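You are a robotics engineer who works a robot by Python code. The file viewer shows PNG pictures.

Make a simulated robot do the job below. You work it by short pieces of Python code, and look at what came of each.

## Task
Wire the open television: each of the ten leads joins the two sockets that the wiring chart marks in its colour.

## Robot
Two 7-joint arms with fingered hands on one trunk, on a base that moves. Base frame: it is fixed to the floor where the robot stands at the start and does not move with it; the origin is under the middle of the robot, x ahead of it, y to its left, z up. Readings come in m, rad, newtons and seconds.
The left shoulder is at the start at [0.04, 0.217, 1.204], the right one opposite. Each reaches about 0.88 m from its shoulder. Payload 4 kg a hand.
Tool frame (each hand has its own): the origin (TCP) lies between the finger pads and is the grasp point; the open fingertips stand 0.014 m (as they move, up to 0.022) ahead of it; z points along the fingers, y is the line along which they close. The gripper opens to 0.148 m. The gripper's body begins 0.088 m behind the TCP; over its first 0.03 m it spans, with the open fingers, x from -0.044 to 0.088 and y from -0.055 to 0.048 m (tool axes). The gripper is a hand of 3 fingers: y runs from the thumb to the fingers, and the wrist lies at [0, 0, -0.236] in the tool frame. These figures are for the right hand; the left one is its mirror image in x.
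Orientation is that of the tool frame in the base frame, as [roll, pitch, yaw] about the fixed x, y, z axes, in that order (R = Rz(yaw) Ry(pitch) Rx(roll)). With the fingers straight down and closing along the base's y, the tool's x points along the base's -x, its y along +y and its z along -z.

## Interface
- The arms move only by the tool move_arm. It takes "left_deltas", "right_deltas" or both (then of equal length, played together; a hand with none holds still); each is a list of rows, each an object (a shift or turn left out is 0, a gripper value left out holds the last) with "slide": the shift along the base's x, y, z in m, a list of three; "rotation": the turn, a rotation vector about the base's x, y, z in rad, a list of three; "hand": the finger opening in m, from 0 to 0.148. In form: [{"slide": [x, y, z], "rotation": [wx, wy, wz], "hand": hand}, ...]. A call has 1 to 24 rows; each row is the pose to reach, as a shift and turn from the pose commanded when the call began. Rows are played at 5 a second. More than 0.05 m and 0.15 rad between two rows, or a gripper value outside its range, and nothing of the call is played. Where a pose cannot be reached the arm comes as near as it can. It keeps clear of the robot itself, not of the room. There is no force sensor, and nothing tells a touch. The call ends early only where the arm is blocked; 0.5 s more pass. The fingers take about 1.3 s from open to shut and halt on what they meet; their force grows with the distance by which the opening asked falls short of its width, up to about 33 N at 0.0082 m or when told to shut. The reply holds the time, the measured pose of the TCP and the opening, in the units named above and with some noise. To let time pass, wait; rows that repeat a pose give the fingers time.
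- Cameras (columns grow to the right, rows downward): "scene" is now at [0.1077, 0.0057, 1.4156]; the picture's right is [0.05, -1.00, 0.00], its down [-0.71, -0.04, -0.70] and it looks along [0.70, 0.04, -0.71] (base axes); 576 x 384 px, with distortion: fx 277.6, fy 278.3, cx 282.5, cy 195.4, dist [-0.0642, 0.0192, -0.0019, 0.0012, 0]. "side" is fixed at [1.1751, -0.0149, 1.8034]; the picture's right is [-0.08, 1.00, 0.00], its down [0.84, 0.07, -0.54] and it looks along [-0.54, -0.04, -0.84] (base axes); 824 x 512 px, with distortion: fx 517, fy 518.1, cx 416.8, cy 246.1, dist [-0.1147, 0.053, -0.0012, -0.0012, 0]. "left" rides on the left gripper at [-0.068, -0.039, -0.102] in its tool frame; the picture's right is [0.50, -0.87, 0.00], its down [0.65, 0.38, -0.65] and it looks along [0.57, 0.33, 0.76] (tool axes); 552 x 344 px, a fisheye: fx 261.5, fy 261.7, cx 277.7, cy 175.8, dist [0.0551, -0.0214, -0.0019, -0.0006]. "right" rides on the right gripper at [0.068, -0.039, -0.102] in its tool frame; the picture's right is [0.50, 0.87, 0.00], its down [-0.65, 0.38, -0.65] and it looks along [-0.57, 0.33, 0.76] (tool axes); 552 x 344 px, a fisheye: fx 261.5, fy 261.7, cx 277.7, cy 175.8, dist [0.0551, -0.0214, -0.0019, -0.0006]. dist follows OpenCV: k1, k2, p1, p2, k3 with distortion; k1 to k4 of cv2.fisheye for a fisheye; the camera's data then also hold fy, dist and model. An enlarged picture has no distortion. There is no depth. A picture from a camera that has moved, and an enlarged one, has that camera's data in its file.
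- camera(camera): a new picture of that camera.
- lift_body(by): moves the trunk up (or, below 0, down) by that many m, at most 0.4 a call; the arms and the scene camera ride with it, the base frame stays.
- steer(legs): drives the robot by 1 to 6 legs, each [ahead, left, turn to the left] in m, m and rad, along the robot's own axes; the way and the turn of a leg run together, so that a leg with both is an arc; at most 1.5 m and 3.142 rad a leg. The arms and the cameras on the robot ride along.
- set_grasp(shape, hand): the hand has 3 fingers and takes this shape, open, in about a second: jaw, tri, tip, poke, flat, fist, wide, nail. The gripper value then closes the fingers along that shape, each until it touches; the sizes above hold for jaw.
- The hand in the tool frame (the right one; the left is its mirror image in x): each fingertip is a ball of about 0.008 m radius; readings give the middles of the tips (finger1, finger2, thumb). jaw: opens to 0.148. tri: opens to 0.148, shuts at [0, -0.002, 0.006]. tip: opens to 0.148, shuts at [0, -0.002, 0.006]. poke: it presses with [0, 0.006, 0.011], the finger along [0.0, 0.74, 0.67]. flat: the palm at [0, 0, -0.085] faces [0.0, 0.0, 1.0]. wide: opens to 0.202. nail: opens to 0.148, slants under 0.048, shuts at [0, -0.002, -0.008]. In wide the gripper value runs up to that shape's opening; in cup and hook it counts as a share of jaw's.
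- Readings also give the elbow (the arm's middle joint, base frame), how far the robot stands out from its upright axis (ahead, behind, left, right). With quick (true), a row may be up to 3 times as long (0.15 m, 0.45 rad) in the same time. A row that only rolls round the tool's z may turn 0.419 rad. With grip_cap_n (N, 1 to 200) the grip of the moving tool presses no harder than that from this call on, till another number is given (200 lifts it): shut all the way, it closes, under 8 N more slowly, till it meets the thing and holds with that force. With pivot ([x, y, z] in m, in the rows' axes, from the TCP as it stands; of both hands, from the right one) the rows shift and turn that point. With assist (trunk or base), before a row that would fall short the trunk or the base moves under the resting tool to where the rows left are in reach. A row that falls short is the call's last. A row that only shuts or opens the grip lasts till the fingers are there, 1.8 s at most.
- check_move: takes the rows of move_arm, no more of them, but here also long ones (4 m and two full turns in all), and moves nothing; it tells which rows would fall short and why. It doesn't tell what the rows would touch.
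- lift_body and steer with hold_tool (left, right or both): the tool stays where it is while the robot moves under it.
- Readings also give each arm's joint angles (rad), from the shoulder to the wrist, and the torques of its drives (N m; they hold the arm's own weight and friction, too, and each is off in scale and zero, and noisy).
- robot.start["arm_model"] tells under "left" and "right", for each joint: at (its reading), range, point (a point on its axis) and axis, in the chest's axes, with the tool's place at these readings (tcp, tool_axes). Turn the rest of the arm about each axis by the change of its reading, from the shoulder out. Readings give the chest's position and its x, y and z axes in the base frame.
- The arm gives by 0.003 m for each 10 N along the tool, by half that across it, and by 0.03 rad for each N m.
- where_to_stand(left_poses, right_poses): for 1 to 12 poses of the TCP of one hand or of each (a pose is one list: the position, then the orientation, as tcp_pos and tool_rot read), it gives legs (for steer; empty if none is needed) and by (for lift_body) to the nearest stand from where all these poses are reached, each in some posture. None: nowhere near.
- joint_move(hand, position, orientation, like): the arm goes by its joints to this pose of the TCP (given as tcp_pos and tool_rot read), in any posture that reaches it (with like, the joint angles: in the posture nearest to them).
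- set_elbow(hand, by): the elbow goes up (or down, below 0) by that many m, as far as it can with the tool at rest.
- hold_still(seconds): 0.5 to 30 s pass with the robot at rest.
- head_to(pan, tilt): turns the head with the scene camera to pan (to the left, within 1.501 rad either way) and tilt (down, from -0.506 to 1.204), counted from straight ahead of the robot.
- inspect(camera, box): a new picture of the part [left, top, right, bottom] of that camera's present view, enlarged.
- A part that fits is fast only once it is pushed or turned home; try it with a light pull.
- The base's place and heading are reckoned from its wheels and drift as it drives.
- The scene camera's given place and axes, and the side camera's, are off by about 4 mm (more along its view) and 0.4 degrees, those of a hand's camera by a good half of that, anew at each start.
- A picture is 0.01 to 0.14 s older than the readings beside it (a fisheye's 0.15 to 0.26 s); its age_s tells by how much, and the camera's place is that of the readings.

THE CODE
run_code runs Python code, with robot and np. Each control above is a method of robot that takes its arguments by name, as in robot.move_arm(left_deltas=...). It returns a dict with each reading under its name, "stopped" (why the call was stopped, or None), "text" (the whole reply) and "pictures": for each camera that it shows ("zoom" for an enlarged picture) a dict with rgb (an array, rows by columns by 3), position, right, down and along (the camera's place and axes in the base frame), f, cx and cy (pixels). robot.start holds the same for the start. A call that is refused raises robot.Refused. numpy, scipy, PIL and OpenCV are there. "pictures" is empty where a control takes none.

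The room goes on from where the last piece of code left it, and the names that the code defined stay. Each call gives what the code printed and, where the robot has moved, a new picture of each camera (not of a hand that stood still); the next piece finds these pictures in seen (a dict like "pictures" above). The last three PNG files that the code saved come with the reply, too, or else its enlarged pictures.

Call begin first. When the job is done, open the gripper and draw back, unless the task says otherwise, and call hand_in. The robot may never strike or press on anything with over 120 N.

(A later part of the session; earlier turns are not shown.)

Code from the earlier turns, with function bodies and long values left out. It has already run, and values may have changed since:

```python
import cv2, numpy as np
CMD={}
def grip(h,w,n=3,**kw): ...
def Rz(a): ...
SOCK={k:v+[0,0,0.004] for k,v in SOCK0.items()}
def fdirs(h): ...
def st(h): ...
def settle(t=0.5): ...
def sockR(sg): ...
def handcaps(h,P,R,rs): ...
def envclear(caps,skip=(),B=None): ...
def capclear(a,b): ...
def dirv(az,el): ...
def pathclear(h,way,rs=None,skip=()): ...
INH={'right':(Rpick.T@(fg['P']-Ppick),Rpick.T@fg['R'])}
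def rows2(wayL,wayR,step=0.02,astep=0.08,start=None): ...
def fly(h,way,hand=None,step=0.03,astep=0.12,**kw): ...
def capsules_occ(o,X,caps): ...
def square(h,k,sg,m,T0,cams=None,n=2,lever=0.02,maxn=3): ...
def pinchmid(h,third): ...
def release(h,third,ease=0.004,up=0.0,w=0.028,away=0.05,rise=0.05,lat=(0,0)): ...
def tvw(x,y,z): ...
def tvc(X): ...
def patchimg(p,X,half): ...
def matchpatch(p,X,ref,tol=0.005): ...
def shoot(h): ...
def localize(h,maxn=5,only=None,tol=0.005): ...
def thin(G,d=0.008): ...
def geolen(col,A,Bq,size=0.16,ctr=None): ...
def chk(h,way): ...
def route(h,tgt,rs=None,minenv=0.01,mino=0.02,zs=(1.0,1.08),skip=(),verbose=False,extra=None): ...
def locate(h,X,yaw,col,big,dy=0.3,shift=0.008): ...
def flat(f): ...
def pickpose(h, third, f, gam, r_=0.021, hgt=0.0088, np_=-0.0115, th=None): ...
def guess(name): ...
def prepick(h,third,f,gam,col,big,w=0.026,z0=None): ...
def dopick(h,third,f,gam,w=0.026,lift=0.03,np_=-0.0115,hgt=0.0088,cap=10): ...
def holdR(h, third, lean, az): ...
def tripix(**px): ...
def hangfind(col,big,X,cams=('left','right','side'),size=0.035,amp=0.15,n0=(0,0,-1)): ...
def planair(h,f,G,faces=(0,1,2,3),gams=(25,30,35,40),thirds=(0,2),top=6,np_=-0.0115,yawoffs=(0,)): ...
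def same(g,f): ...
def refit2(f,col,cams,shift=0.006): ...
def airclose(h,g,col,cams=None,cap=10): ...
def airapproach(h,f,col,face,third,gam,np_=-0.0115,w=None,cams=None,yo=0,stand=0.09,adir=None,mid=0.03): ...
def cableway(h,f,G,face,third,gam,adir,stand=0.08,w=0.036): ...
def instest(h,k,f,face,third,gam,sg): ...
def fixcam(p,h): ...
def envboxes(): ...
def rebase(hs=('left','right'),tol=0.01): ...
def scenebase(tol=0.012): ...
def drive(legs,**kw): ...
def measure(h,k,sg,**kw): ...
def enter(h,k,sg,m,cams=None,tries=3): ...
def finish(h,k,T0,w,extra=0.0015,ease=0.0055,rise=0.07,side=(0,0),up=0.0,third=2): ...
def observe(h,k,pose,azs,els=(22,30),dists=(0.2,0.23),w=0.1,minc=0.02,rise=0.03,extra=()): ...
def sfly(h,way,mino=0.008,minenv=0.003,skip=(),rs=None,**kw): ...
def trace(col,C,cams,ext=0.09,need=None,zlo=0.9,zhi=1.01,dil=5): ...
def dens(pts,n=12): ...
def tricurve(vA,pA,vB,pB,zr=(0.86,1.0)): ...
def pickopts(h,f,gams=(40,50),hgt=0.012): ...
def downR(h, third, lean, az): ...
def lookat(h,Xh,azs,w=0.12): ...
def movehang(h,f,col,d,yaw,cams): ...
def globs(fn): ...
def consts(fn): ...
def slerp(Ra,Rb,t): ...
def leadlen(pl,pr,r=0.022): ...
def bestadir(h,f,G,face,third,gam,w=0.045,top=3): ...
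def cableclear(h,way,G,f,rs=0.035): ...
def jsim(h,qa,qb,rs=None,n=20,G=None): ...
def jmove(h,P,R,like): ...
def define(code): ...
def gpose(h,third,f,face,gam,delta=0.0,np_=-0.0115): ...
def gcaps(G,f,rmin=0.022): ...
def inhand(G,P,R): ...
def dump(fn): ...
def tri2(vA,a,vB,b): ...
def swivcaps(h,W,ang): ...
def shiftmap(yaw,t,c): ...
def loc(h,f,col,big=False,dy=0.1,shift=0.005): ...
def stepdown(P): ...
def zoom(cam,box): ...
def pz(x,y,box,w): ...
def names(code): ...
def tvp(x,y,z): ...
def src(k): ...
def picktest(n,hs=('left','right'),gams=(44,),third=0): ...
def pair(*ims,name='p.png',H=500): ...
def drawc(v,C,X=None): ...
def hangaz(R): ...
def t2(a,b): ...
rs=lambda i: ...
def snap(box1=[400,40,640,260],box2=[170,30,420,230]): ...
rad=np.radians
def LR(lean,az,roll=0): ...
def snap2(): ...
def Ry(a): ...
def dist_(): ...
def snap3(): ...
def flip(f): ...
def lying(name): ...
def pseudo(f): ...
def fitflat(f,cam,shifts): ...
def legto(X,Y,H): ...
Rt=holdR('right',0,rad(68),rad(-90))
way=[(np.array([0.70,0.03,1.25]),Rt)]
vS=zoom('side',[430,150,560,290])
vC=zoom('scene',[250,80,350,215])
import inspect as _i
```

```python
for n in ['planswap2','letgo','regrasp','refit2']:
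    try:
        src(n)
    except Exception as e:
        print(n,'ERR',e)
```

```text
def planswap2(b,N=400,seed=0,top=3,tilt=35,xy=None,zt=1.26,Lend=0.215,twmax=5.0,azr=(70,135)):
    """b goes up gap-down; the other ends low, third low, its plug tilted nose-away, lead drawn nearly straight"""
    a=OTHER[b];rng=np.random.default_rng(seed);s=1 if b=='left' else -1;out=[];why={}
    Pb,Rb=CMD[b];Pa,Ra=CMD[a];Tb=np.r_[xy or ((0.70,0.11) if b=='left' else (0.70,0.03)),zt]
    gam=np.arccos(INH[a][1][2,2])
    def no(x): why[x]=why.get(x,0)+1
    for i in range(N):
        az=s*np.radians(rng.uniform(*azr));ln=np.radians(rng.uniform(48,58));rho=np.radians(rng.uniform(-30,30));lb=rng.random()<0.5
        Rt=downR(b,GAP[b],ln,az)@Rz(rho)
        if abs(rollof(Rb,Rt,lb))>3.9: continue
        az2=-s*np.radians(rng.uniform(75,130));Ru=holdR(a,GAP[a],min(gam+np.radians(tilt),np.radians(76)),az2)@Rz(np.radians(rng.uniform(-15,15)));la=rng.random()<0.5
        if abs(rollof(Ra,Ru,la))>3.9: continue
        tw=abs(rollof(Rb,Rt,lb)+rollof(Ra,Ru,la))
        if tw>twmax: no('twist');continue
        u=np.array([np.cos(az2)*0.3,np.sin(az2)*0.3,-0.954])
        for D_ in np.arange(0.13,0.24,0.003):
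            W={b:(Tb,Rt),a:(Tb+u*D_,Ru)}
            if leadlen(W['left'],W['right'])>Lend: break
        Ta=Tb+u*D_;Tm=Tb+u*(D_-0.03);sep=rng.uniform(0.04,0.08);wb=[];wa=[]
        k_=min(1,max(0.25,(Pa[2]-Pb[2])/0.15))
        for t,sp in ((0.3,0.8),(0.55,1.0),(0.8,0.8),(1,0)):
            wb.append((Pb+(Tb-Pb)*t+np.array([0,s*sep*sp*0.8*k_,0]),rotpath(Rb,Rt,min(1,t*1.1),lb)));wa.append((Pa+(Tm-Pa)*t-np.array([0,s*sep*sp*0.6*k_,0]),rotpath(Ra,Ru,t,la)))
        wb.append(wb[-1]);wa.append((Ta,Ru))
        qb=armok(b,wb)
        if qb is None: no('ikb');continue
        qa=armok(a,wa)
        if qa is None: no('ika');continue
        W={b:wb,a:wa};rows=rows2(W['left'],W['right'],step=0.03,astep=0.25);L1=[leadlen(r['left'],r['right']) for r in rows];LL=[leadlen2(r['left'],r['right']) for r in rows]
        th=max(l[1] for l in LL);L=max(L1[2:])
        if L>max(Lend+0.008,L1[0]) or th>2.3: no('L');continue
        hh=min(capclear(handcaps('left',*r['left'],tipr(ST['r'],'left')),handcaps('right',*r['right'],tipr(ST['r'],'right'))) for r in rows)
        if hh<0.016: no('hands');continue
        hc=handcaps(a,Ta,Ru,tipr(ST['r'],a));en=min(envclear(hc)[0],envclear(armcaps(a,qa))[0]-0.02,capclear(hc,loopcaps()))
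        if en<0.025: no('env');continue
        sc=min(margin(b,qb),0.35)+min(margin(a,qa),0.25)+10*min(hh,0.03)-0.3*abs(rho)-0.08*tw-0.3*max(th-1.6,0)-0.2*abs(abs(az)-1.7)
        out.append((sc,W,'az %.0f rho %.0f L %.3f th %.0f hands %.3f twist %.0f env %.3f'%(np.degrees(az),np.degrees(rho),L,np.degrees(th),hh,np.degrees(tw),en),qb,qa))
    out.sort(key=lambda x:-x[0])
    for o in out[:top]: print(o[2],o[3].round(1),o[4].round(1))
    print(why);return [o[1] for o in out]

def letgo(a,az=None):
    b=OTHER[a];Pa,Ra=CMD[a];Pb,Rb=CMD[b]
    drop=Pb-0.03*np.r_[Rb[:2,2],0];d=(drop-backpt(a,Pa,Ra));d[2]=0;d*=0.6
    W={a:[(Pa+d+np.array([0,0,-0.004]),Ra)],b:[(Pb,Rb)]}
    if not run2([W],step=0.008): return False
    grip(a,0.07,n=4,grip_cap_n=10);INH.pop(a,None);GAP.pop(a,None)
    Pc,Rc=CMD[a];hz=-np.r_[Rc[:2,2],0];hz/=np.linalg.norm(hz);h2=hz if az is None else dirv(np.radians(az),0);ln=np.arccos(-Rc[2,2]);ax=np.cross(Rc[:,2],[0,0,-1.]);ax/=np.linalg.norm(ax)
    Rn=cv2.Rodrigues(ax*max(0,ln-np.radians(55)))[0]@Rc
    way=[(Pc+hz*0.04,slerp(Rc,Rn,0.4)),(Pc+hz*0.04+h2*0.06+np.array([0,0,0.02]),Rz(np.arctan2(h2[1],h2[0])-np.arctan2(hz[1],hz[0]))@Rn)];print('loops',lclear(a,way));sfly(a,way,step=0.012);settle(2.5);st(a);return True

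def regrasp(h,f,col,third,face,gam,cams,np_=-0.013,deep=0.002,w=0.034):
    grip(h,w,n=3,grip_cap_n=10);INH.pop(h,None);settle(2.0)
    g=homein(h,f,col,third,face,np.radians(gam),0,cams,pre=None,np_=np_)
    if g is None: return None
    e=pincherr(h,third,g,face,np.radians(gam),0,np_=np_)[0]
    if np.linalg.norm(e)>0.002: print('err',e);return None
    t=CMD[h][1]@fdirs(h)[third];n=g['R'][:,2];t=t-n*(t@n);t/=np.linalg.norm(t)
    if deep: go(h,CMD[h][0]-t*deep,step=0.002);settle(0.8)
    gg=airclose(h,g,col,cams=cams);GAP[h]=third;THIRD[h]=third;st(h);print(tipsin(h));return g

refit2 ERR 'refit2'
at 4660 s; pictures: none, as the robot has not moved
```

```python
st('left');st('right')
X0=tripix(side=(483,257),scene=(299,177));print(X0)
X0=np.array(X0[0] if isinstance(X0,tuple) else X0)
ff=findhang('black',X0,amp=0.3)
print(ff['P'],ff['R'],ff['D'])
pa=np.array([(435,445),(455,420),(500,393),(545,372),(562,345),(552,305),(530,255),(508,205),(472,148)])/1.1735
pb=(np.array([(1416,412),(1410,375),(1392,325),(1365,280),(1345,235),(1345,185),(1360,145),(1400,80),(1452,5)])-[967,0])/1.5625
G=tricurve2(vS,pa,vC,pb)
print(G.round(3))
```

```text
left tcp [0.7908, 0.2497, 1.0784] q [1.728, 0.377, -1.506, 0.838, -1.993, 2.033, -0.731] elbow [0.5185, 0.3812, 1.2578] w 0.0262 tips r [0.0212 0.0213 0.0211]
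right tcp [0.6997, 0.0278, 1.2509] q [1.239, 0.394, -0.372, 1.604, 2.335, -1.861, -1.895] elbow [0.563, -0.2873, 1.115] w 0.0157 tips r [0.0093 0.013  0.0162]
tri [0.6949 0.0598 1.038 ] [0.8 0.8]
[0.6949 0.0598 1.038 ]
('left', 'side', 'scene')
P [0.6972 0.0592 1.032 ] n [ 0.0062  0.0172 -0.9998] w [0.0509 0.9986 0.0175] inl 181/251 rms 0.059 [-0.522  -0.4541  0.0261  0.0599 -0.2161 -0.1914  0.4627  0.6722  0.1697]
[0.6972 0.0592 1.032 ] [[-0.9987  0.0509  0.0062]
 [ 0.051   0.9986  0.0172]
 [-0.0053  0.0175 -0.9998]] [0.0118 0.0139 0.0158 0.0049 0.0099 0.008  0.0009 0.0004]
length 0.208 [(26, -40, 1045), (29, -35, 1066), (33, -27, 1086), (36, -17, 1105), (41, -7, 1124), (45, -6, 1144), (46, -11, 1164), (41, -19, 1182), (36, -27, 1199), (32, -36, 1217), (24, -46, 1232)]
[[0.694 0.063 1.046]
 [0.697 0.068 1.067]
 [0.7   0.076 1.087]
 [0.703 0.087 1.105]
 [0.707 0.096 1.124]
 [0.711 0.098 1.145]
 [0.713 0.093 1.165]
 [0.707 0.085 1.182]
 [0.704 0.076 1.2  ]
 [0.7   0.067 1.217]
 [0.693 0.057 1.232]]
at 4660 s; pictures: ov.png
```

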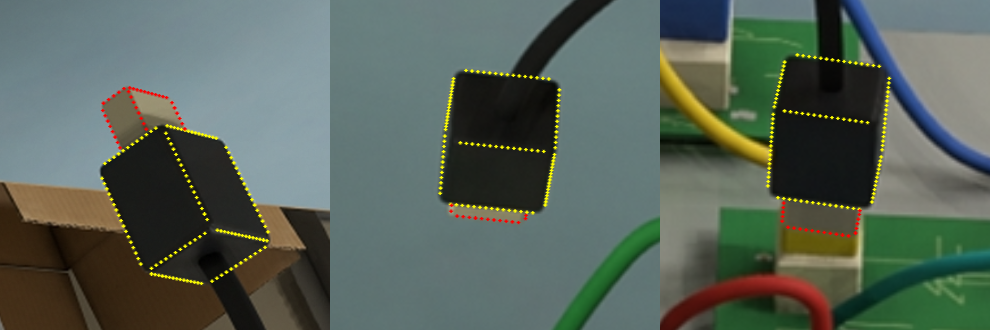

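```python
gtable('left',ff,G,gams=(16,20,24,28))
o2=plan2('left',ff,G,'black2',-175,gams=(20,24,26),thirds=(0,2))
```

```text
face 0 third 0 az   86   g16 cab -36.7 oth 26.4 gap 1  g20 cab -33.5 oth 41.0 gap 1  g24 cab -28.6 oth 55.6 gap 1  g28 cab -23.2 oth 65.4 gap 0
face 0 third 2 az   86   g16 cab -36.7 oth 26.4 gap 0  g20 cab -33.5 oth 41.0 gap 0  g24 cab -28.6 oth 55.6 gap 0  g28 cab -23.2 oth 65.4 gap 2
face 1 third 0 az   -2   g16 cab -10.5 oth -23.2 gap 0  g20 cab -7.7 oth -9.5 gap 0  g24 cab -3.4 oth  5.2 gap 0  g28 cab  0.1 oth 20.4 gap 0
face 1 third 2 az   -2   g16 cab -10.5 oth -23.2 gap 2  g20 cab -7.7 oth -9.5 gap 2  g24 cab -3.4 oth  5.2 gap 2  g28 cab  0.1 oth 20.4 gap 2
face 2 third 0 az  -92   g16 cab 16.6 oth -41.6 gap 0  g20 cab 21.1 oth -50.0 gap 0  g24 cab 20.8 oth -57.6 gap 0  g28 cab 20.6 oth -59.9 gap 0
face 2 third 2 az  -92   g16 cab 16.6 oth -41.6 gap 2  g20 cab 21.1 oth -50.0 gap 2  g24 cab 20.8 oth -57.6 gap 2  g28 cab 20.6 oth -59.9 gap 2
face 3 third 0 az  176   g16 cab -0.6 oth -9.9 gap 0  g20 cab  3.1 oth  4.2 gap 0  g24 cab  6.1 oth 18.9 gap 0  g28 cab  9.5 oth 33.9 gap 0
face 3 third 2 az  176   g16 cab -0.6 oth -9.9 gap 2  g20 cab  3.1 oth  4.2 gap 2  g24 cab  6.1 oth 18.9 gap 2  g28 cab  9.5 oth 33.9 gap 2
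face 3 third 2 g26 d0 yaw 0 spot None gap 2 az 4 cab 0.008 oth 0.026 mg 0.17 0 0 [-2.2  1.6 -2.1] [-2.4  1.6 -1.8]
{'cable': 10, 'ik2': 1, 'ik': 2}
at 4660 s; pictures: none, as the robot has not moved
```

```python
src('ikvia'); src('turnways')
for third in (0,2):
    for gm in (26,):
        P,R=gpose('left',third,ff,3,np.radians(gm),0)
        S=iksols('left',P,R)
        print(third,gm,'grasp',[ (np.round(s[0],2) if isinstance(s,tuple) else np.round(s,2)) for s in S][:4])
        fs=dict(P=SOCK['black2'],R=sockR(1),D=ff['D'])
        faceI=min(range(4),key=lambda fc:-(gpose('left',2,fs,fc,0)[1]@fdirs('left')[2])@dirv(np.radians(-175),0))
        Pi,Ri=gpose('left',third,fs,faceI,np.radians(gm),0)
        S=iksols('left',Pi+[0,0,0.01],Ri)
        print(third,gm,'ins',[ (np.round(s[0],2) if isinstance(s,tuple) else np.round(s,2)) for s in S][:4])
```

```text
(h, P, R, show_=True)
    [ 1.84  0.24 -1.73  1.84  1.83 -1.66 -0.09] mg 0.64 elbow [0.53 0.33 1.29] (0.297, 'plug_purple2')
    [ 1.52  0.22 -1.32  1.84  1.89 -2.2   0.05] mg 0.63 elbow [0.54 0.33 1.19] (0.2141, 'plug_teal2')
    [ 1.97  0.21 -1.89  1.84 -2.14  1.44  2.17] mg 0.61 elbow [0.52 0.32 1.33] (0.2971, 'plug_purple2')
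    [ 2.26  0.05 -2.28  1.84 -1.76  0.93  2.36] mg 0.29 elbow [0.48 0.26 1.42] (0.297, 'plug_purple2')
    [ 1.57  0.24 -1.39  1.84 -2.7   2.1   1.73] mg 0.16 elbow [0.54 0.33 1.21] (0.2316, 'plug_teal2')
    [ 1.29  0.13 -1.03  1.84  2.07 -2.73  0.28] mg 0.13 elbow [0.54 0.3  1.12] (0.1479, 'plug_teal2')
0 26 grasp [array([ 1.84,  0.24, -1.73,  1.84,  1.83, -1.66, -0.09]), array([ 1.52,  0.22, -1.32,  1.84,  1.89, -2.2 ,  0.05]), array([ 1.97,  0.21, -1.89,  1.84, -2.14,  1.44,  2.17]), array([ 2.26,  0.05, -2.28,  1.84, -1.76,  0.93,  2.36])]
    [ 1.29 -0.2  -1.47  1.46  1.54 -2.1   0.19] mg 0.20 elbow [0.53 0.17 1.11] (0.1482, 'plug_green2')
    [ 1.47 -0.2  -1.68  1.46 -2.69  1.84  2.17] mg 0.17 elbow [0.54 0.17 1.16] (0.1852, 'chart')
    [ 1.85 -0.33 -2.14  1.46 -2.05  1.23  2.58] mg 0.07 elbow [0.52 0.13 1.28] (0.1852, 'chart')
    [ 0.86 -0.36 -0.95  1.46  1.21 -2.6   0.01] mg 0.04 elbow [0.46 0.12 1.  ] (0.0674, 'table')
    [ 0.84 -0.37 -0.92  1.46  2.18  2.61  0.99] mg 0.03 elbow [0.46 0.11 0.99] (0.0636, 'table')
    [ 1.91 -0.37 -2.22  1.46  1.82 -1.11  0.09] mg 0.03 elbow [0.52 0.12 1.29] (0.1852, 'chart')
0 26 ins [array([ 1.29, -0.2 , -1.47,  1.46,  1.54, -2.1 ,  0.19]), array([ 1.47, -0.2 , -1.68,  1.46, -2.69,  1.84,  2.17]), array([ 1.85, -0.33, -2.14,  1.46, -2.05,  1.23,  2.58]), array([ 0.86, -0.36, -0.95,  1.46,  1.21, -2.6 ,  0.01])]
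    [ 1.96  0.21 -1.88  1.84 -2.16  1.46 -2.03] mg 0.61 elbow [0.52 0.32 1.33] (0.2971, 'plug_purple2')
    [ 2.03  0.19 -1.96  1.84  1.83 -1.36  1.93] mg 0.59 elbow [0.51 0.31 1.35] (0.2971, 'plug_purple2')
    [ 1.45  0.2  -1.23  1.84  1.92 -2.34  2.19] mg 0.52 elbow [0.54 0.32 1.17] (0.1928, 'plug_teal2')
    [ 1.62  0.24 -1.45  1.84 -2.62  2.02 -2.39] mg 0.24 elbow [0.54 0.33 1.22] (0.2466, 'plug_teal2')
    [ 2.42 -0.12 -2.52  1.84 -1.43  0.59 -1.81] mg 0.05 elbow [0.45 0.2  1.45] (0.2971, 'plug_purple2')
    [ 2.43 -0.14 -2.54  1.84  2.03 -0.56  1.6 ] mg 0.03 elbow [0.44 0.2  1.46] (0.2971, 'plug_purple2')
2 26 grasp [array([ 1.96,  0.21, -1.88,  1.84, -2.16,  1.46, -2.03]), array([ 2.03,  0.19, -1.96,  1.84,  1.83, -1.36,  1.93]), array([ 1.45,  0.2 , -1.23,  1.84,  1.92, -2.34,  2.19]), array([ 1.62,  0.24, -1.45,  1.84, -2.62,  2.02, -2.39])]
    [ 1.34 -0.2  -1.52  1.46  1.56 -2.03  2.28] mg 0.21 elbow [0.54 0.17 1.12] (0.1589, 'plug_green2')
    [ 1.46 -0.2  -1.67  1.46 -2.71  1.85 -2.03] mg 0.15 elbow [0.54 0.17 1.16] (0.1853, 'chart')
    [ 0.85 -0.37 -0.93  1.46  1.19 -2.6   2.09] mg 0.03 elbow [0.46 0.11 0.99] (0.065, 'table')
    [ 1.91 -0.37 -2.22  1.46 -1.93  1.11 -1.56] mg 0.03 elbow [0.52 0.12 1.29] (0.1852, 'chart')
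    [ 1.91 -0.37 -2.22  1.46  1.82 -1.12  2.18] mg 0.03 elbow [0.52 0.12 1.29] (0.1852, 'chart')
    [ 0.95 -0.3  -1.06  1.46  2.45  2.53 -2.97] mg 0.03 elbow [0.48 0.14 1.02] (0.0854, 'table')
2 26 ins [array([ 1.34, -0.2 , -1.52,  1.46,  1.56, -2.03,  2.28]), array([ 1.46, -0.2 , -1.67,  1.46, -2.71,  1.85, -2.03]), array([ 0.85, -0.37, -0.93,  1.46,  1.19, -2.6 ,  2.09]), array([ 1.91, -0.37, -2.22,  1.46, -1.93,  1.11, -1.56])]
at 4660 s; pictures: none, as the robot has not moved
```

```python
src('insinfo');src('holdscan');src('eyepick')
B_=envboxes();LC=loopcaps()
for third in (0,2):
    fs=dict(P=SOCK['black2'],R=sockR(1),D=ff['D'])
    faceI=min(range(4),key=lambda fc:-(gpose('left',2,fs,fc,0)[1]@fdirs('left')[2])@dirv(np.radians(-175),0))
    Pi,Ri=gpose('left',third,fs,faceI,np.radians(26),0)
    hc=handcaps('left',Pi,Ri,[0.018]*3)
    print(third,'env',envclear(hc,B=B_),'loops',capclear(hc,LC),'cam',Pi+Ri@np.array([-0.068,-0.039,-0.102]),'wrist',Pi-Ri[:,2]*0.236)
    for az in (70,100,130):
        S=iksols('left',np.array([0.70,0.11,1.26]),downR('left',third,np.radians(53),np.radians(az)),show_=False)
        print('  holder az',az,[np.round(s[4:],2).tolist() for s in S if s[5]>0][:2])
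```

```text
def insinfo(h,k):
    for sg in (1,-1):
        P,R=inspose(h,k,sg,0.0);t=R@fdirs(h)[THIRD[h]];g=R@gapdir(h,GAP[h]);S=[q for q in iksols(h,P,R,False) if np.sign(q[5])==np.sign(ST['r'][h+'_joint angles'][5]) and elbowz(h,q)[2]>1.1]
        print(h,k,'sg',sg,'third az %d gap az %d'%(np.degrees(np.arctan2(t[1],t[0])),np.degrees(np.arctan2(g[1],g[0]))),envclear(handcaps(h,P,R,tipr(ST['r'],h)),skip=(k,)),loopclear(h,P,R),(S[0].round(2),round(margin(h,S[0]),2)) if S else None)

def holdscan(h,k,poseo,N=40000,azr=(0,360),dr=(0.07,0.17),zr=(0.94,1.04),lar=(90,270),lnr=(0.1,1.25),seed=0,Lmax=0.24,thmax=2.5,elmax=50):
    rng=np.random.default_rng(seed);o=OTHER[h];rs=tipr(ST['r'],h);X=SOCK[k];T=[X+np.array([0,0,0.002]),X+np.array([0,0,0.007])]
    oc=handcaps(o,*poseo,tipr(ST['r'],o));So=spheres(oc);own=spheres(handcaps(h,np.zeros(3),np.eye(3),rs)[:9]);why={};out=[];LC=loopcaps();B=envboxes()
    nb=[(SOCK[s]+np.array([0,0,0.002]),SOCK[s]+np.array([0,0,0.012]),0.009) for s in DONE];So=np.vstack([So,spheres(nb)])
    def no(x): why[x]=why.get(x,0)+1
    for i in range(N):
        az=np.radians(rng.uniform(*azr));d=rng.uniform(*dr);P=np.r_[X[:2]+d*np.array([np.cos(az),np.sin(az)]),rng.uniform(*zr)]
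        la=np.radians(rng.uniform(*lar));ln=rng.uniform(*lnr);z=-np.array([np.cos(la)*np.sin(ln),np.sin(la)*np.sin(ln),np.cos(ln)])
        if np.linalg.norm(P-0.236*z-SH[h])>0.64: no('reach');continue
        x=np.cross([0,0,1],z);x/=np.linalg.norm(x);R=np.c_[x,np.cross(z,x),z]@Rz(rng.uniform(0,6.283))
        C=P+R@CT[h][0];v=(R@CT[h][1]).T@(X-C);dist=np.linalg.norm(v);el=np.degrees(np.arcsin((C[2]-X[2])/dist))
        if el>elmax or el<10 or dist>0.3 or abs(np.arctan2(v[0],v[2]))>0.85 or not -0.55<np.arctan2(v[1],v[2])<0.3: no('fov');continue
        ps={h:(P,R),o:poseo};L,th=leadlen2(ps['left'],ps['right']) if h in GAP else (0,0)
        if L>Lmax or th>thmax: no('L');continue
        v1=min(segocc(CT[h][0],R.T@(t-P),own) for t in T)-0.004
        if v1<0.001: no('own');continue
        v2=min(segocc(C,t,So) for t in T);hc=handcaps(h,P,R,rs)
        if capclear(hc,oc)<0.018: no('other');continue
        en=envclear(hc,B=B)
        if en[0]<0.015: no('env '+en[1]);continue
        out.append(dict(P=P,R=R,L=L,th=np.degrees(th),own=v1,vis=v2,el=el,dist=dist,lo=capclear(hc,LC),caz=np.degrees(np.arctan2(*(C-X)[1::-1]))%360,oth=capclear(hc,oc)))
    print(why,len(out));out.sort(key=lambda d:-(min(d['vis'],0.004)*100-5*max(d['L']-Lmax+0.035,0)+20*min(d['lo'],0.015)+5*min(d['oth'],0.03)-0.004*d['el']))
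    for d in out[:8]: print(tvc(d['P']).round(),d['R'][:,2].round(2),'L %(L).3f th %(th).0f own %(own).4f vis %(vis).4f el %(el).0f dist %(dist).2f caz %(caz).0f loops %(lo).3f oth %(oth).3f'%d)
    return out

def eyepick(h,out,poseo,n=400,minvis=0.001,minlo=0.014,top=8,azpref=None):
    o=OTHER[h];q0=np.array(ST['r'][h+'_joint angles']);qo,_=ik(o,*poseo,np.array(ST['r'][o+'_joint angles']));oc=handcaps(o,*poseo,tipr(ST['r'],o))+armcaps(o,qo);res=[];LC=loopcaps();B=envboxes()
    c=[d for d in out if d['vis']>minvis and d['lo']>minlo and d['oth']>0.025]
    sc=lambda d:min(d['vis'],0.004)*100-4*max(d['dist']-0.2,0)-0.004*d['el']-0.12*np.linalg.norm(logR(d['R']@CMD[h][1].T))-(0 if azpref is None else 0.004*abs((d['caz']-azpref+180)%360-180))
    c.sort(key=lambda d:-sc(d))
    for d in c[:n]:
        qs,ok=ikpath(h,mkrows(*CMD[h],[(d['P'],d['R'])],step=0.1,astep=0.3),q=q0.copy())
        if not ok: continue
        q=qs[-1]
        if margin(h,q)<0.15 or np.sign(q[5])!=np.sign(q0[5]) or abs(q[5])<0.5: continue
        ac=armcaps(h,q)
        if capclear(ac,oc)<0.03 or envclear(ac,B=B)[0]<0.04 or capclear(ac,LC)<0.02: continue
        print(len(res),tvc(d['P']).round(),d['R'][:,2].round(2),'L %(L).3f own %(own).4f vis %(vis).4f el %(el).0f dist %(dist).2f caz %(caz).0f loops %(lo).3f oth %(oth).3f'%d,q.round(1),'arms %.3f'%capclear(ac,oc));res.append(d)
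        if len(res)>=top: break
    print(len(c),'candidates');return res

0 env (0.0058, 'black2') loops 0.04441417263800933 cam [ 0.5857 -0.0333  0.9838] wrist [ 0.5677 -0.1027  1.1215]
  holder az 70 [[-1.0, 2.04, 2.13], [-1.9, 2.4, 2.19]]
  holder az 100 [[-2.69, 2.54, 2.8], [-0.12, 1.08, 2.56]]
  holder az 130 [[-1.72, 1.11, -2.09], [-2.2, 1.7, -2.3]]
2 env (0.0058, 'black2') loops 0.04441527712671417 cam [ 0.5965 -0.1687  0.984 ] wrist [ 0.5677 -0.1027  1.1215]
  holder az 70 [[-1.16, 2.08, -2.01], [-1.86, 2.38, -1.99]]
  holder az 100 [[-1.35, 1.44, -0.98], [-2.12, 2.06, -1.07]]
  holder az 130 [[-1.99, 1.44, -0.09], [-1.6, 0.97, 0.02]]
at 4660 s; pictures: none, as the robot has not moved
```

```python
dB=o2[0];print(dB['gap'],dB['gam'],dB['face'],dB['third'])
ok=tostand('left',dB,ff,G);print(ok)
```

```text
2 26 3 2
1 lead -0.01 loops 0.052 True (0.12, 'plug_purple2') 0.0238 (0.2928, 'plug_teal2') False
2 lead -0.016 loops 0.061 True (0.1207, 'plug_purple2') 0.0385 (0.2941, 'plug_teal2') False
3 lead -0.02 loops 0.061 True (0.1207, 'plug_purple2') 0.0474 (0.286, 'plug_teal2') False
3 lead 0.013 loops 0.06 True (0.1207, 'plug_purple2') 0.0827 (0.2928, 'plug_teal2') True
left tcp [0.6284, 0.0637, 1.0474] q [1.895, 0.262, -1.728, 2.079, -2.314, 1.71, -1.951] elbow [0.5197, 0.3385, 1.3111] w 0.0393 tips r [0.027  0.0278 0.0281]
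True
at 4677 s; pictures: scene, left, side
```

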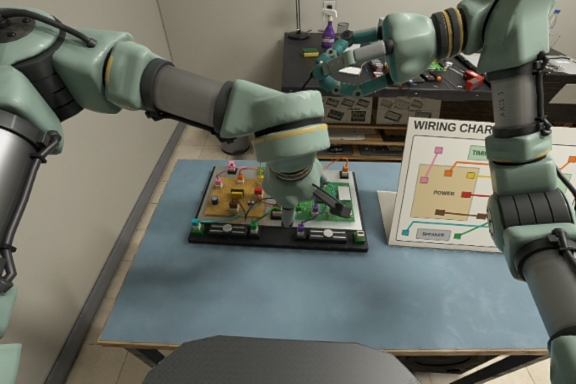

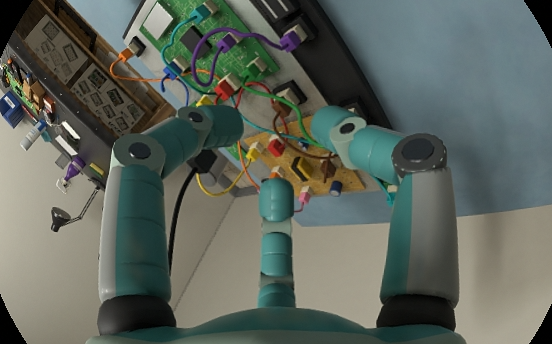

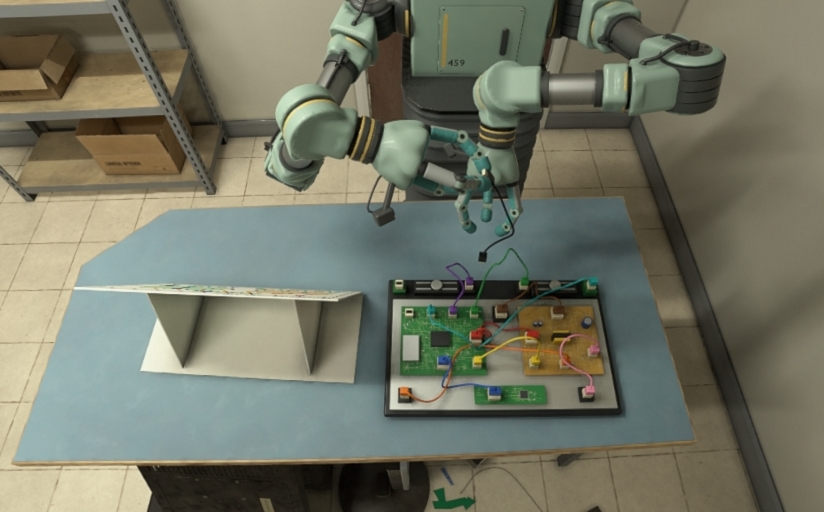

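```python
src('homein');src('airclose');src('tipsin')
print(seeing(ff['P'],('left','right','side','scene')))
```

```text
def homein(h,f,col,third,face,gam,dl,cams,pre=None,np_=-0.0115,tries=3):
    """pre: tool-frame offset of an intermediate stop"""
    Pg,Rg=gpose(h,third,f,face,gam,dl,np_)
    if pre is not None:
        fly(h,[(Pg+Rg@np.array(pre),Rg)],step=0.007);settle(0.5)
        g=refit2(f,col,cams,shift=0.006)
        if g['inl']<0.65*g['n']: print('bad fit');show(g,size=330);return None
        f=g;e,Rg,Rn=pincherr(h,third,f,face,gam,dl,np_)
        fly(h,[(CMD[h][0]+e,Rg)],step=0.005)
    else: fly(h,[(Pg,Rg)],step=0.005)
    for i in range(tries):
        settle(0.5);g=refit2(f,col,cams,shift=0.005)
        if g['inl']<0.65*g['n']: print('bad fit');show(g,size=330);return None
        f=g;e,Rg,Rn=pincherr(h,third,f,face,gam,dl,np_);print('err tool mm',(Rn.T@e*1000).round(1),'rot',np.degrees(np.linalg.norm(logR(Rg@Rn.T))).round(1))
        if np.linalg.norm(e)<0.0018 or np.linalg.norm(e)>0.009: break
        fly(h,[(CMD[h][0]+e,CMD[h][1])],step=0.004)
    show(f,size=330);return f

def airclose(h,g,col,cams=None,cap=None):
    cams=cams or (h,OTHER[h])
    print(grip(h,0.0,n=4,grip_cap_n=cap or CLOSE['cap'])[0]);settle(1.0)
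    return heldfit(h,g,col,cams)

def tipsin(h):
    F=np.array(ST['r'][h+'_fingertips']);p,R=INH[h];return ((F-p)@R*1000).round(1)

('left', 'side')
at 4678 s; pictures: none, as the robot has not moved
```

```python
cams=('left','side')
f1=refit2(ff,'black',cams,shift=0.006)
print(f1['P'],f1['inl'],f1['n'])
gB=homein('left',f1,'black',2,3,np.radians(26),0,cams,pre=tuple(dB['pre']),np_=-0.012)
```

```text
P [0.6959 0.0592 1.0312] n [-0.0009  0.0147 -0.9999] w [0.0743 0.9971 0.0146] inl 107/136 rms 0.054 [-0.2  0.3  0.3  0.2 -0.3 -0.3]
[0.6959 0.0592 1.0312] 107 136
P [0.6957 0.0588 1.0306] n [-0.0054  0.005  -1.    ] w [0.0686 0.9976 0.0046] inl 135/158 rms 0.055 [-0.  -0.1  0.2  0.   0.1 -0.2]
P [0.6962 0.0595 1.0311] n [-0.0056  0.0032 -1.    ] w [0.0671 0.9977 0.0028] inl 139/173 rms 0.058 [ 0.2  0.6  0.2 -0.2 -0.6 -0.2]
err tool mm [0.9 0.7 0.7] rot 0.6
at 4682 s; pictures: scene, left, side, ov.png
```

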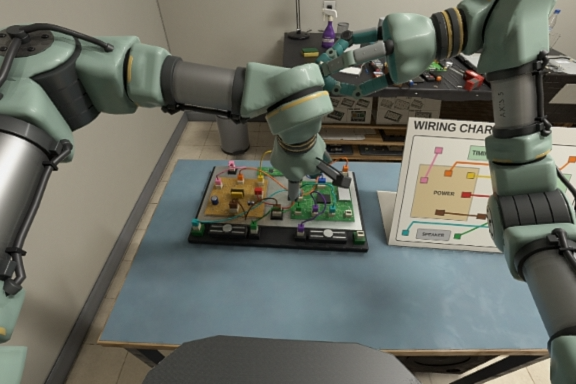

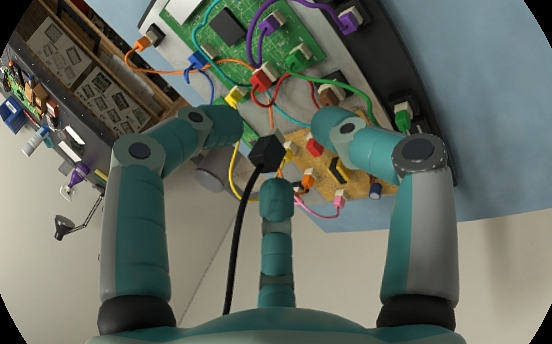

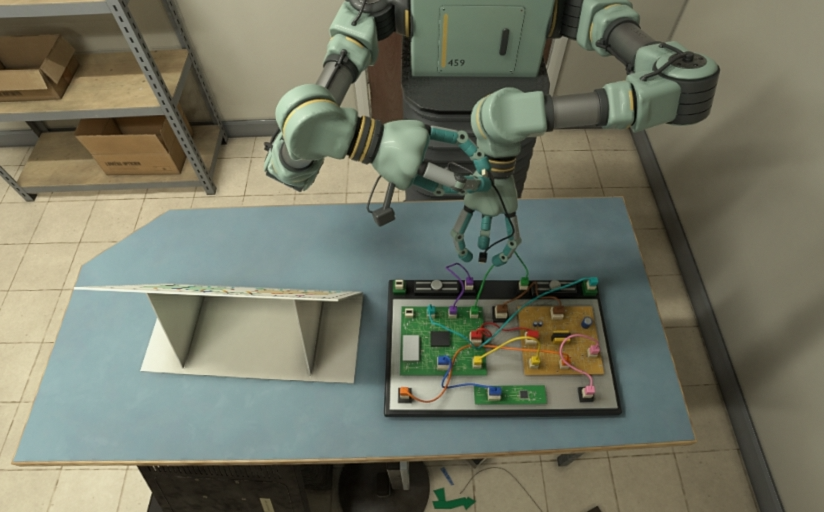

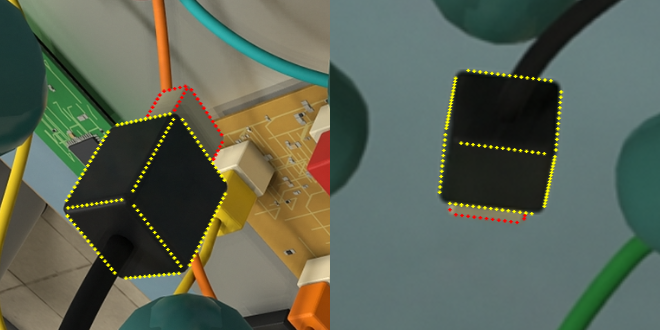

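```python
e,Rg,Rn=pincherr('left',2,gB,3,np.radians(26),0,-0.012)
fly('left',[(CMD['left'][0]+e,CMD['left'][1])],step=0.004);settle(0.6)
print(pincherr('left',2,gB,3,np.radians(26),0,-0.012)[0]*1000, CLOSE)
gg=airclose('left',gB,'black',cams=cams);GAP['left']=2;THIRD['left']=2;st('left');print(tipsin('left'))
```

```text
[ 0.9887  0.7925 -0.3415] {'w': 0.0, 'cap': 10}
0.0073
P [0.6977 0.0579 1.0315] n [ 0.2327  0.0037 -0.9725] w [0.0505 0.9986 0.0158] inl 69/95 rms 0.056 [-0.193   0.2679  0.2308  0.1796 -0.3319 -0.2244]
z in plug [-0.21 -0.02  0.98] tips [[-1.4, -12.2, -11.7], [0.1, 11.8, -10.7], [9.1, 1.2, -8.9]]
left tcp [0.689, 0.059, 1.0453] q [1.848, 0.25, -1.73, 1.845, -2.276, 1.628, -2.15] elbow [0.5234, 0.3373, 1.2954] w 0.0071 tips r [0.0139 0.0119 0.0052]
[[ -1.4 -12.2 -11.7]
 [  0.1  11.8 -10.7]
 [  9.1   1.2  -8.9]]
at 4687 s; pictures: scene, left, side, ov.png
```

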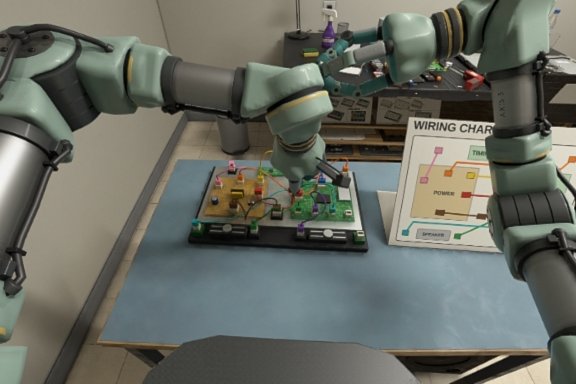

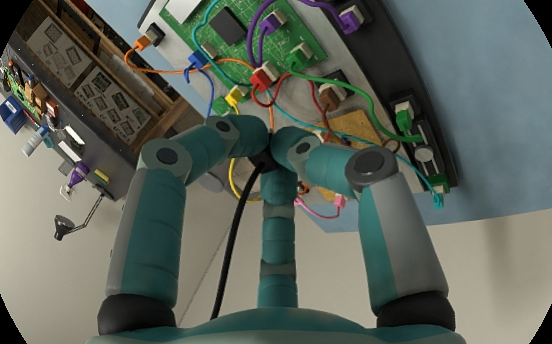

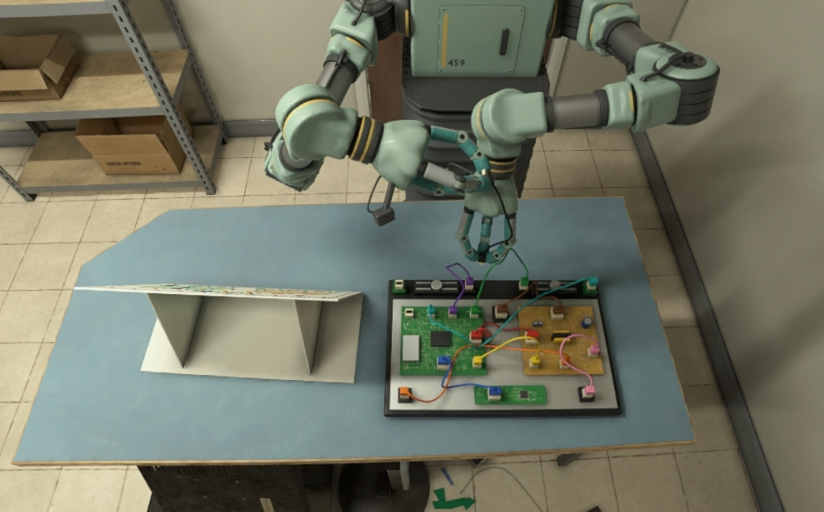

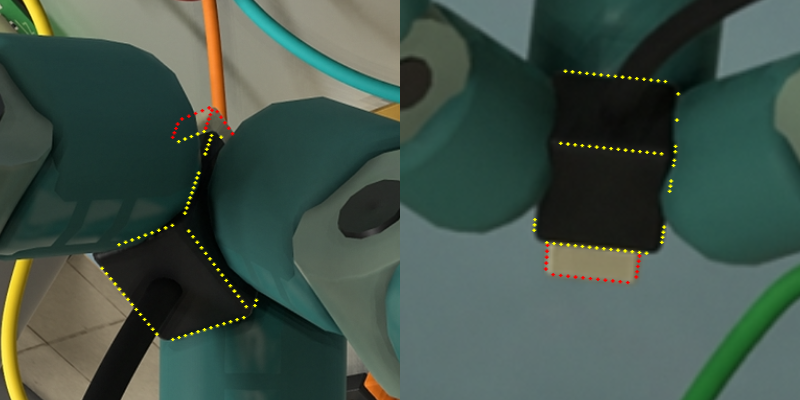

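```python
grip('left',0.0,n=1,grip_cap_n=8)
for n in ['leadlen','leadlen2','backpt','gapdir','run2','rows2','armok','rotpath','rollof','snap','snap2']:
    try: src(n)
    except Exception as e: print(n,'ERR',e)
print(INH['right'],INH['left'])
print(tipsin('right'))
```

```text
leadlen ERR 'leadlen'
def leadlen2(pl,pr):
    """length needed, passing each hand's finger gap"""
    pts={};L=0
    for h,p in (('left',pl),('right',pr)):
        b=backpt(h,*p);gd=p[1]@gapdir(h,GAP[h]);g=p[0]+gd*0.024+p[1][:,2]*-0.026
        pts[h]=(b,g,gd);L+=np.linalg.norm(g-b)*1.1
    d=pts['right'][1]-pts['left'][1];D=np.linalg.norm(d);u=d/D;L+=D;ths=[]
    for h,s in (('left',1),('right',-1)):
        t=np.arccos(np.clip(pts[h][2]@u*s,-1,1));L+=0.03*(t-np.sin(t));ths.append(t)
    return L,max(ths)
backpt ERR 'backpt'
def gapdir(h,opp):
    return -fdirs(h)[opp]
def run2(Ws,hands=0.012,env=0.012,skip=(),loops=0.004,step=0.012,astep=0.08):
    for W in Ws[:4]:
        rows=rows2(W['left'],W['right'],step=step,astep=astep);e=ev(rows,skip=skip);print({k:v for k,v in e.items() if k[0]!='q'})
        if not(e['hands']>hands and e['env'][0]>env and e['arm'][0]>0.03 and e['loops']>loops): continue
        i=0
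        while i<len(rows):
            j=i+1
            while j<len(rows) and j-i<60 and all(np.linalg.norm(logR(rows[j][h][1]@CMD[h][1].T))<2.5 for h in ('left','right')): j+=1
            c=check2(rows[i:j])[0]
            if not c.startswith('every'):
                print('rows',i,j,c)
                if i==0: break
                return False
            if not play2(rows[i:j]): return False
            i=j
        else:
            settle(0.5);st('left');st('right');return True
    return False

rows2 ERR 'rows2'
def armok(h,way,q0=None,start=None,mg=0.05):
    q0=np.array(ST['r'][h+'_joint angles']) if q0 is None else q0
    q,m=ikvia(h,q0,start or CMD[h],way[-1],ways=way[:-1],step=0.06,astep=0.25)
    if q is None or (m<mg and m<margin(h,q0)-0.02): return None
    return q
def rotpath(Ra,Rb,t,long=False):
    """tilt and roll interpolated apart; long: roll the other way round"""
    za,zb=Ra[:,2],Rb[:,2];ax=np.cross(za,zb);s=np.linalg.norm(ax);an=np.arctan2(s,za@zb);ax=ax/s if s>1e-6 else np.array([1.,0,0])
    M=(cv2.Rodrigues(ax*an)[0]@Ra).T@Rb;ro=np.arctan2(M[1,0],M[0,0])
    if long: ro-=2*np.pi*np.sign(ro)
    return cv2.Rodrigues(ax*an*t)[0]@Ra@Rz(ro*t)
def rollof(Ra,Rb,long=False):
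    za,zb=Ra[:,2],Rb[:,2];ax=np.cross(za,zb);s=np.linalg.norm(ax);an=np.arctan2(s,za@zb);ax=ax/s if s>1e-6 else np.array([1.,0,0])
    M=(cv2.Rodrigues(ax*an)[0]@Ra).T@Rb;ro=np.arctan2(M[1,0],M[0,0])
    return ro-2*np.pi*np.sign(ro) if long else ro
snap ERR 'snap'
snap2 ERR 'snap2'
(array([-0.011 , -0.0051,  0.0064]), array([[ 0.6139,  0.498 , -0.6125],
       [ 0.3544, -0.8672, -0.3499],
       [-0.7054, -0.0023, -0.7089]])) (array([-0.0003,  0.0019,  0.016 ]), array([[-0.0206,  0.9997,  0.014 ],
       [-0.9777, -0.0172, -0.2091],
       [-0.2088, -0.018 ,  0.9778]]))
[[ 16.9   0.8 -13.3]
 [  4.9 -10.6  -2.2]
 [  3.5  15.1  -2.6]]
at 4688 s; pictures: scene, side
```

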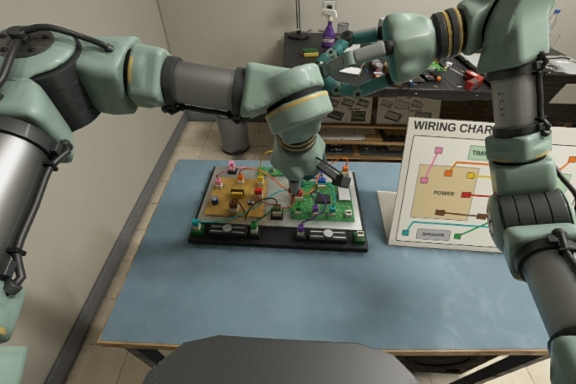

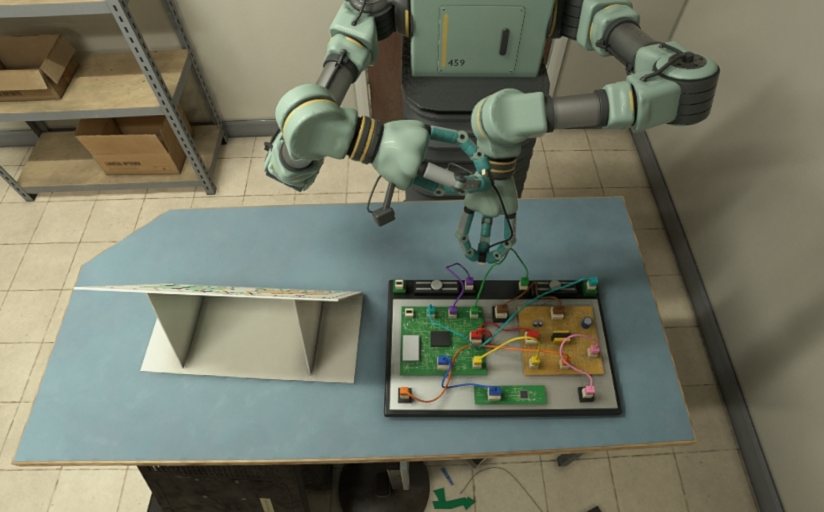

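```python
define('''
def leadlen3(pl,pr):
    b=backpt('left',*pl);gd=pl[1]@gapdir('left',GAP['left']);g=pl[0]+gd*0.024+pl[1][:,2]*-0.026;L=np.linalg.norm(g-b)*1.1
    b2=backpt('right',*pr);d2=-(pr[1]@INH['right'][1][:,2]);d=b2-g;D=np.linalg.norm(d);u=d/D;L+=D
    t1=np.arccos(np.clip(gd@u,-1,1));t2=np.arccos(np.clip(-d2@u,-1,1));L+=0.03*(t1-np.sin(t1))+0.03*(t2-np.sin(t2))
    l=pl[1].T@u;g0=gapdir('left',GAP['left']);azd=np.degrees(np.arctan2(np.cross(g0,l)[2],g0@l))
    return L,np.degrees(t1),np.degrees(t2),azd,np.degrees(np.arcsin(l[2]))
''')
print(np.round(leadlen3(CMD['left'],CMD['right']),3))
r_=np.radians
Rl0=CMD['left'][1];Rr0=CMD['right'][1]
RlD=downR('left',2,r_(60),r_(100))
for sgn in (1,-1):
    print(sgn,(RlD@Rz(sgn*np.pi/2)@gapdir('left',2)).round(2))
def RRt(lean,az,roll): return holdR('right',0,r_(lean),r_(az))@Rz(r_(roll))
print((-(RRt(68,-90,90)@INH['right'][1][:,2])).round(2),(-(RRt(72,-110,180)@INH['right'][1][:,2])).round(2))
```

```text
[  0.208  64.381  18.807   9.037 -64.035]
1 [ 0.98  0.17 -0.  ]
-1 [-0.98 -0.17 -0.  ]
[-0.71  0.66 -0.27] [0.3  0.84 0.45]
at 4688 s; pictures: none, as the robot has not moved
```

```python
RlX=RlD@Rz(np.pi/2)
A_=np.array
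wl=[(A_([0.645,0.075,1.09]),rotpath(Rl0,RlX,0.35)),(A_([0.615,0.095,1.15]),rotpath(Rl0,RlX,0.75)),(A_([0.605,0.105,1.195]),RlX),(A_([0.64,0.11,1.245]),RlD@Rz(np.pi/4)),(A_([0.69,0.11,1.28]),RlD)]
wr=[(A_([0.72,0.03,1.245]),RRt(68,-90,25)),(A_([0.75,0.04,1.215]),RRt(68,-92,60)),(A_([0.755,0.06,1.175]),RRt(68,-98,95)),(A_([0.745,0.085,1.135]),RRt(70,-105,140)),(A_([0.70,0.11,1.115]),RRt(72,-112,180))]
for a,b in zip(wl,wr): print(np.round(leadlen3(a,b),3))
print(armok('left',wl),armok('right',wr))
rows=rows2(wl,wr,step=0.012,astep=0.08);print(len(rows))
print(max(leadlen3(r['left'],r['right'])[0] for r in rows))
e=ev(rows);print({k:v for k,v in e.items()})
```

```text
[  0.178  46.059  11.377  38.768 -27.128]
[ 0.176 37.584 24.825 32.783 19.511]
[ 0.188 35.292 40.081  2.356 35.223]
[ 0.199 44.108 54.187  7.49  43.597]
[ 0.209 38.413 60.494  8.553 37.593]
[ 1.6923  0.6355 -1.1027  1.5039 -1.3748  1.4143 -0.9233] [ 1.0949  0.5619 -0.9469  1.9979  1.3705 -0.9302  1.4759]
44
0.20875929854108008
Traceback (most recent call last):
  File "code658", line 9, in <module>
    e=ev(rows);print({k:v for k,v in e.items()})
KeyError: 'right'
at 4688 s; pictures: none, as the robot has not moved
```

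```python
GAP['right']=0
wr=[(A_([0.72,0.03,1.245]),RRt(68,-90,25)),(A_([0.75,0.04,1.215]),RRt(68,-92,60)),(A_([0.755,0.065,1.175]),RRt(68,-98,95)),(A_([0.74,0.09,1.14]),RRt(70,-105,140)),(A_([0.695,0.118,1.125]),RRt(72,-112,180))]
for a,b in zip(wl,wr): print(np.round(leadlen3(a,b),3))
rows=rows2(wl,wr,step=0.012,astep=0.08);print(len(rows))
e=ev(rows);print({k:v for k,v in e.items()})
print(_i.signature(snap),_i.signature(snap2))
```

```text
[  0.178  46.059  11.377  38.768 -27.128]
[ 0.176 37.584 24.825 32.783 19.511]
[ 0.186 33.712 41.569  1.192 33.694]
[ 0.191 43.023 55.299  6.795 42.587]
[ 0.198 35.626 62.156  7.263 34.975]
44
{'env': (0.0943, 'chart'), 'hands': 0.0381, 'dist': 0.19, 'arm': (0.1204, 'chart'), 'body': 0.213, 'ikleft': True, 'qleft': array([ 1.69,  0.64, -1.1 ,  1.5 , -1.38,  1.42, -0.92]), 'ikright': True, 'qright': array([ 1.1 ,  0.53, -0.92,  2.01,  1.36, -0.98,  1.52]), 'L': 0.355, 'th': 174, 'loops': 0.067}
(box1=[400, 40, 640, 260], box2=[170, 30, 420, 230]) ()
at 4688 s; pictures: none, as the robot has not moved
```

```python
ok=run2([dict(left=wl[:2],right=wr[:2])]);print(ok)
snap([400,60,640,280],[170,30,420,230])
```

```text
{'env': (0.0943, 'chart'), 'hands': 0.0381, 'dist': 0.19, 'arm': (0.1394, 'chartbk'), 'body': 0.213, 'ikleft': True, 'ikright': True, 'L': 0.355, 'th': 144, 'loops': 0.067}
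left tcp [0.6158, 0.0946, 1.1494] q [1.573, 0.752, -1.176, 2.084, -1.775, 1.269, -2.089] elbow [0.4472, 0.5004, 1.2125] w 0.007 tips r [0.0139 0.0119 0.0064]
right tcp [0.75, 0.0414, 1.2155] q [1.276, 0.442, -0.576, 1.433, 2.292, -1.63, -1.129] elbow [0.5619, -0.2983, 1.1266] w 0.0153 tips r [0.0093 0.0136 0.016 ]
True
at 4693 s; pictures: scene, right, left, side, 10011_zoom.png, 10012_zoom.png
```

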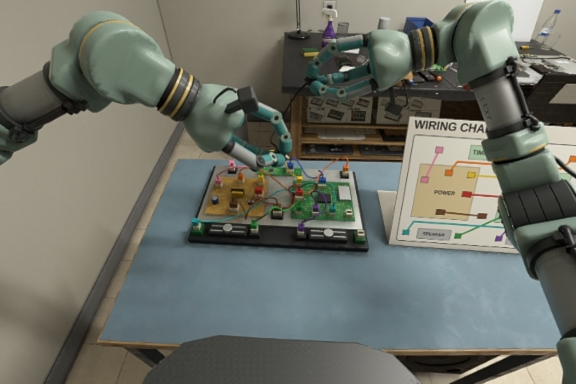

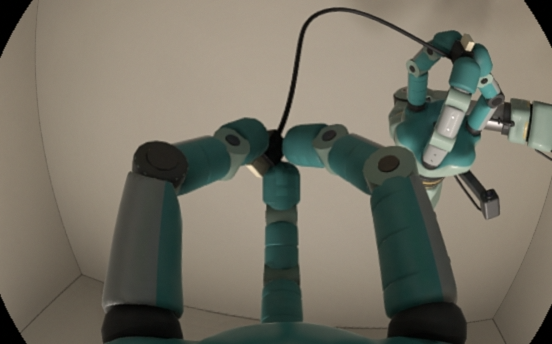

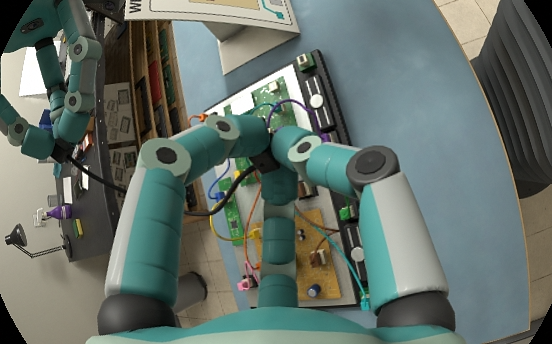

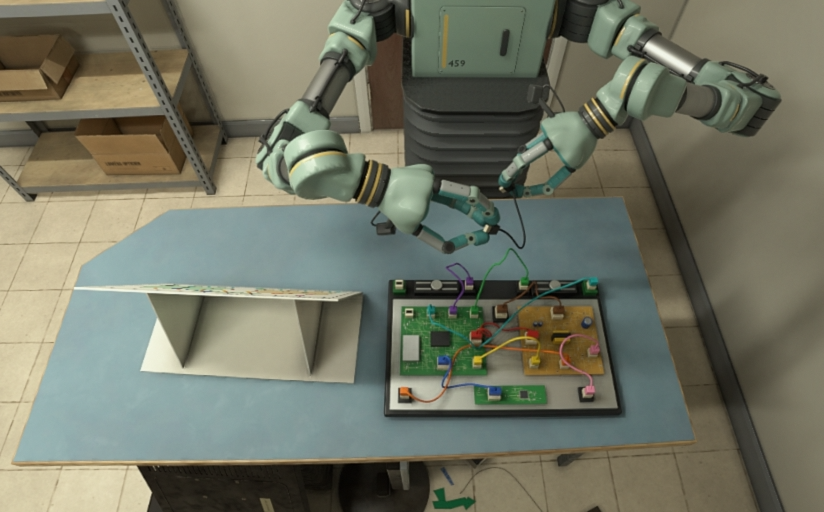

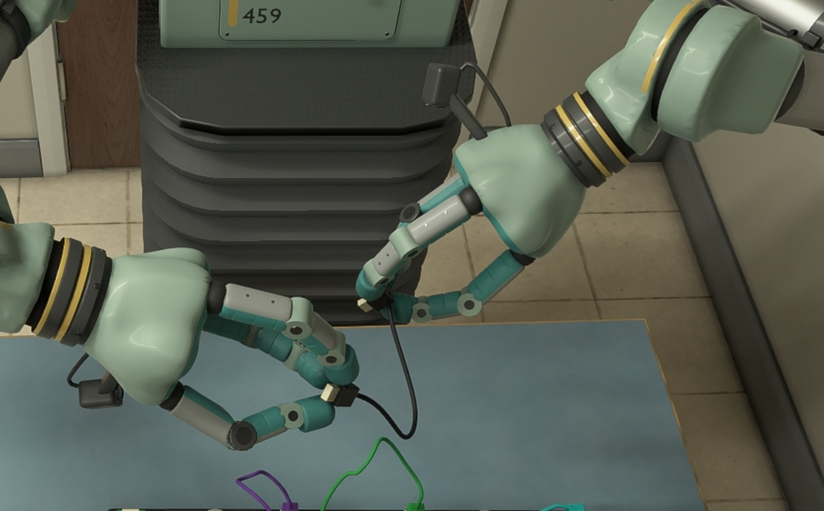

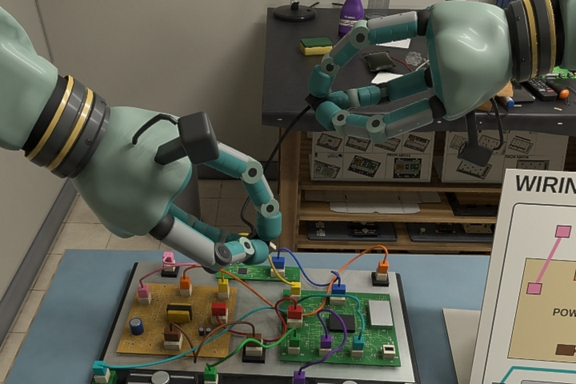

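```python
ok=run2([dict(left=wl[2:4],right=wr[2:4])]);print(ok)
snap([400,60,640,280],[170,30,420,230])
```

```text
{'env': (0.1007, 'chart'), 'hands': 0.0634, 'dist': 0.152, 'arm': (0.1205, 'chart'), 'body': 0.224, 'ikleft': True, 'ikright': True, 'L': 0.354, 'th': 174, 'loops': 0.117}
left tcp [0.6396, 0.1108, 1.2443] q [1.587, 0.738, -1.028, 1.798, -1.428, 1.319, -1.517] elbow [0.4494, 0.4962, 1.2206] w 0.0071 tips r [0.0139 0.0119 0.0064]
right tcp [0.7398, 0.0904, 1.1408] q [1.173, 0.539, -0.857, 1.749, 1.826, -1.052, 0.389] elbow [0.5391, -0.3259, 1.0942] w 0.0153 tips r [0.0093 0.0136 0.016 ]
True
at 4698 s; pictures: scene, right, left, side, 10017_zoom.png, 10018_zoom.png
```

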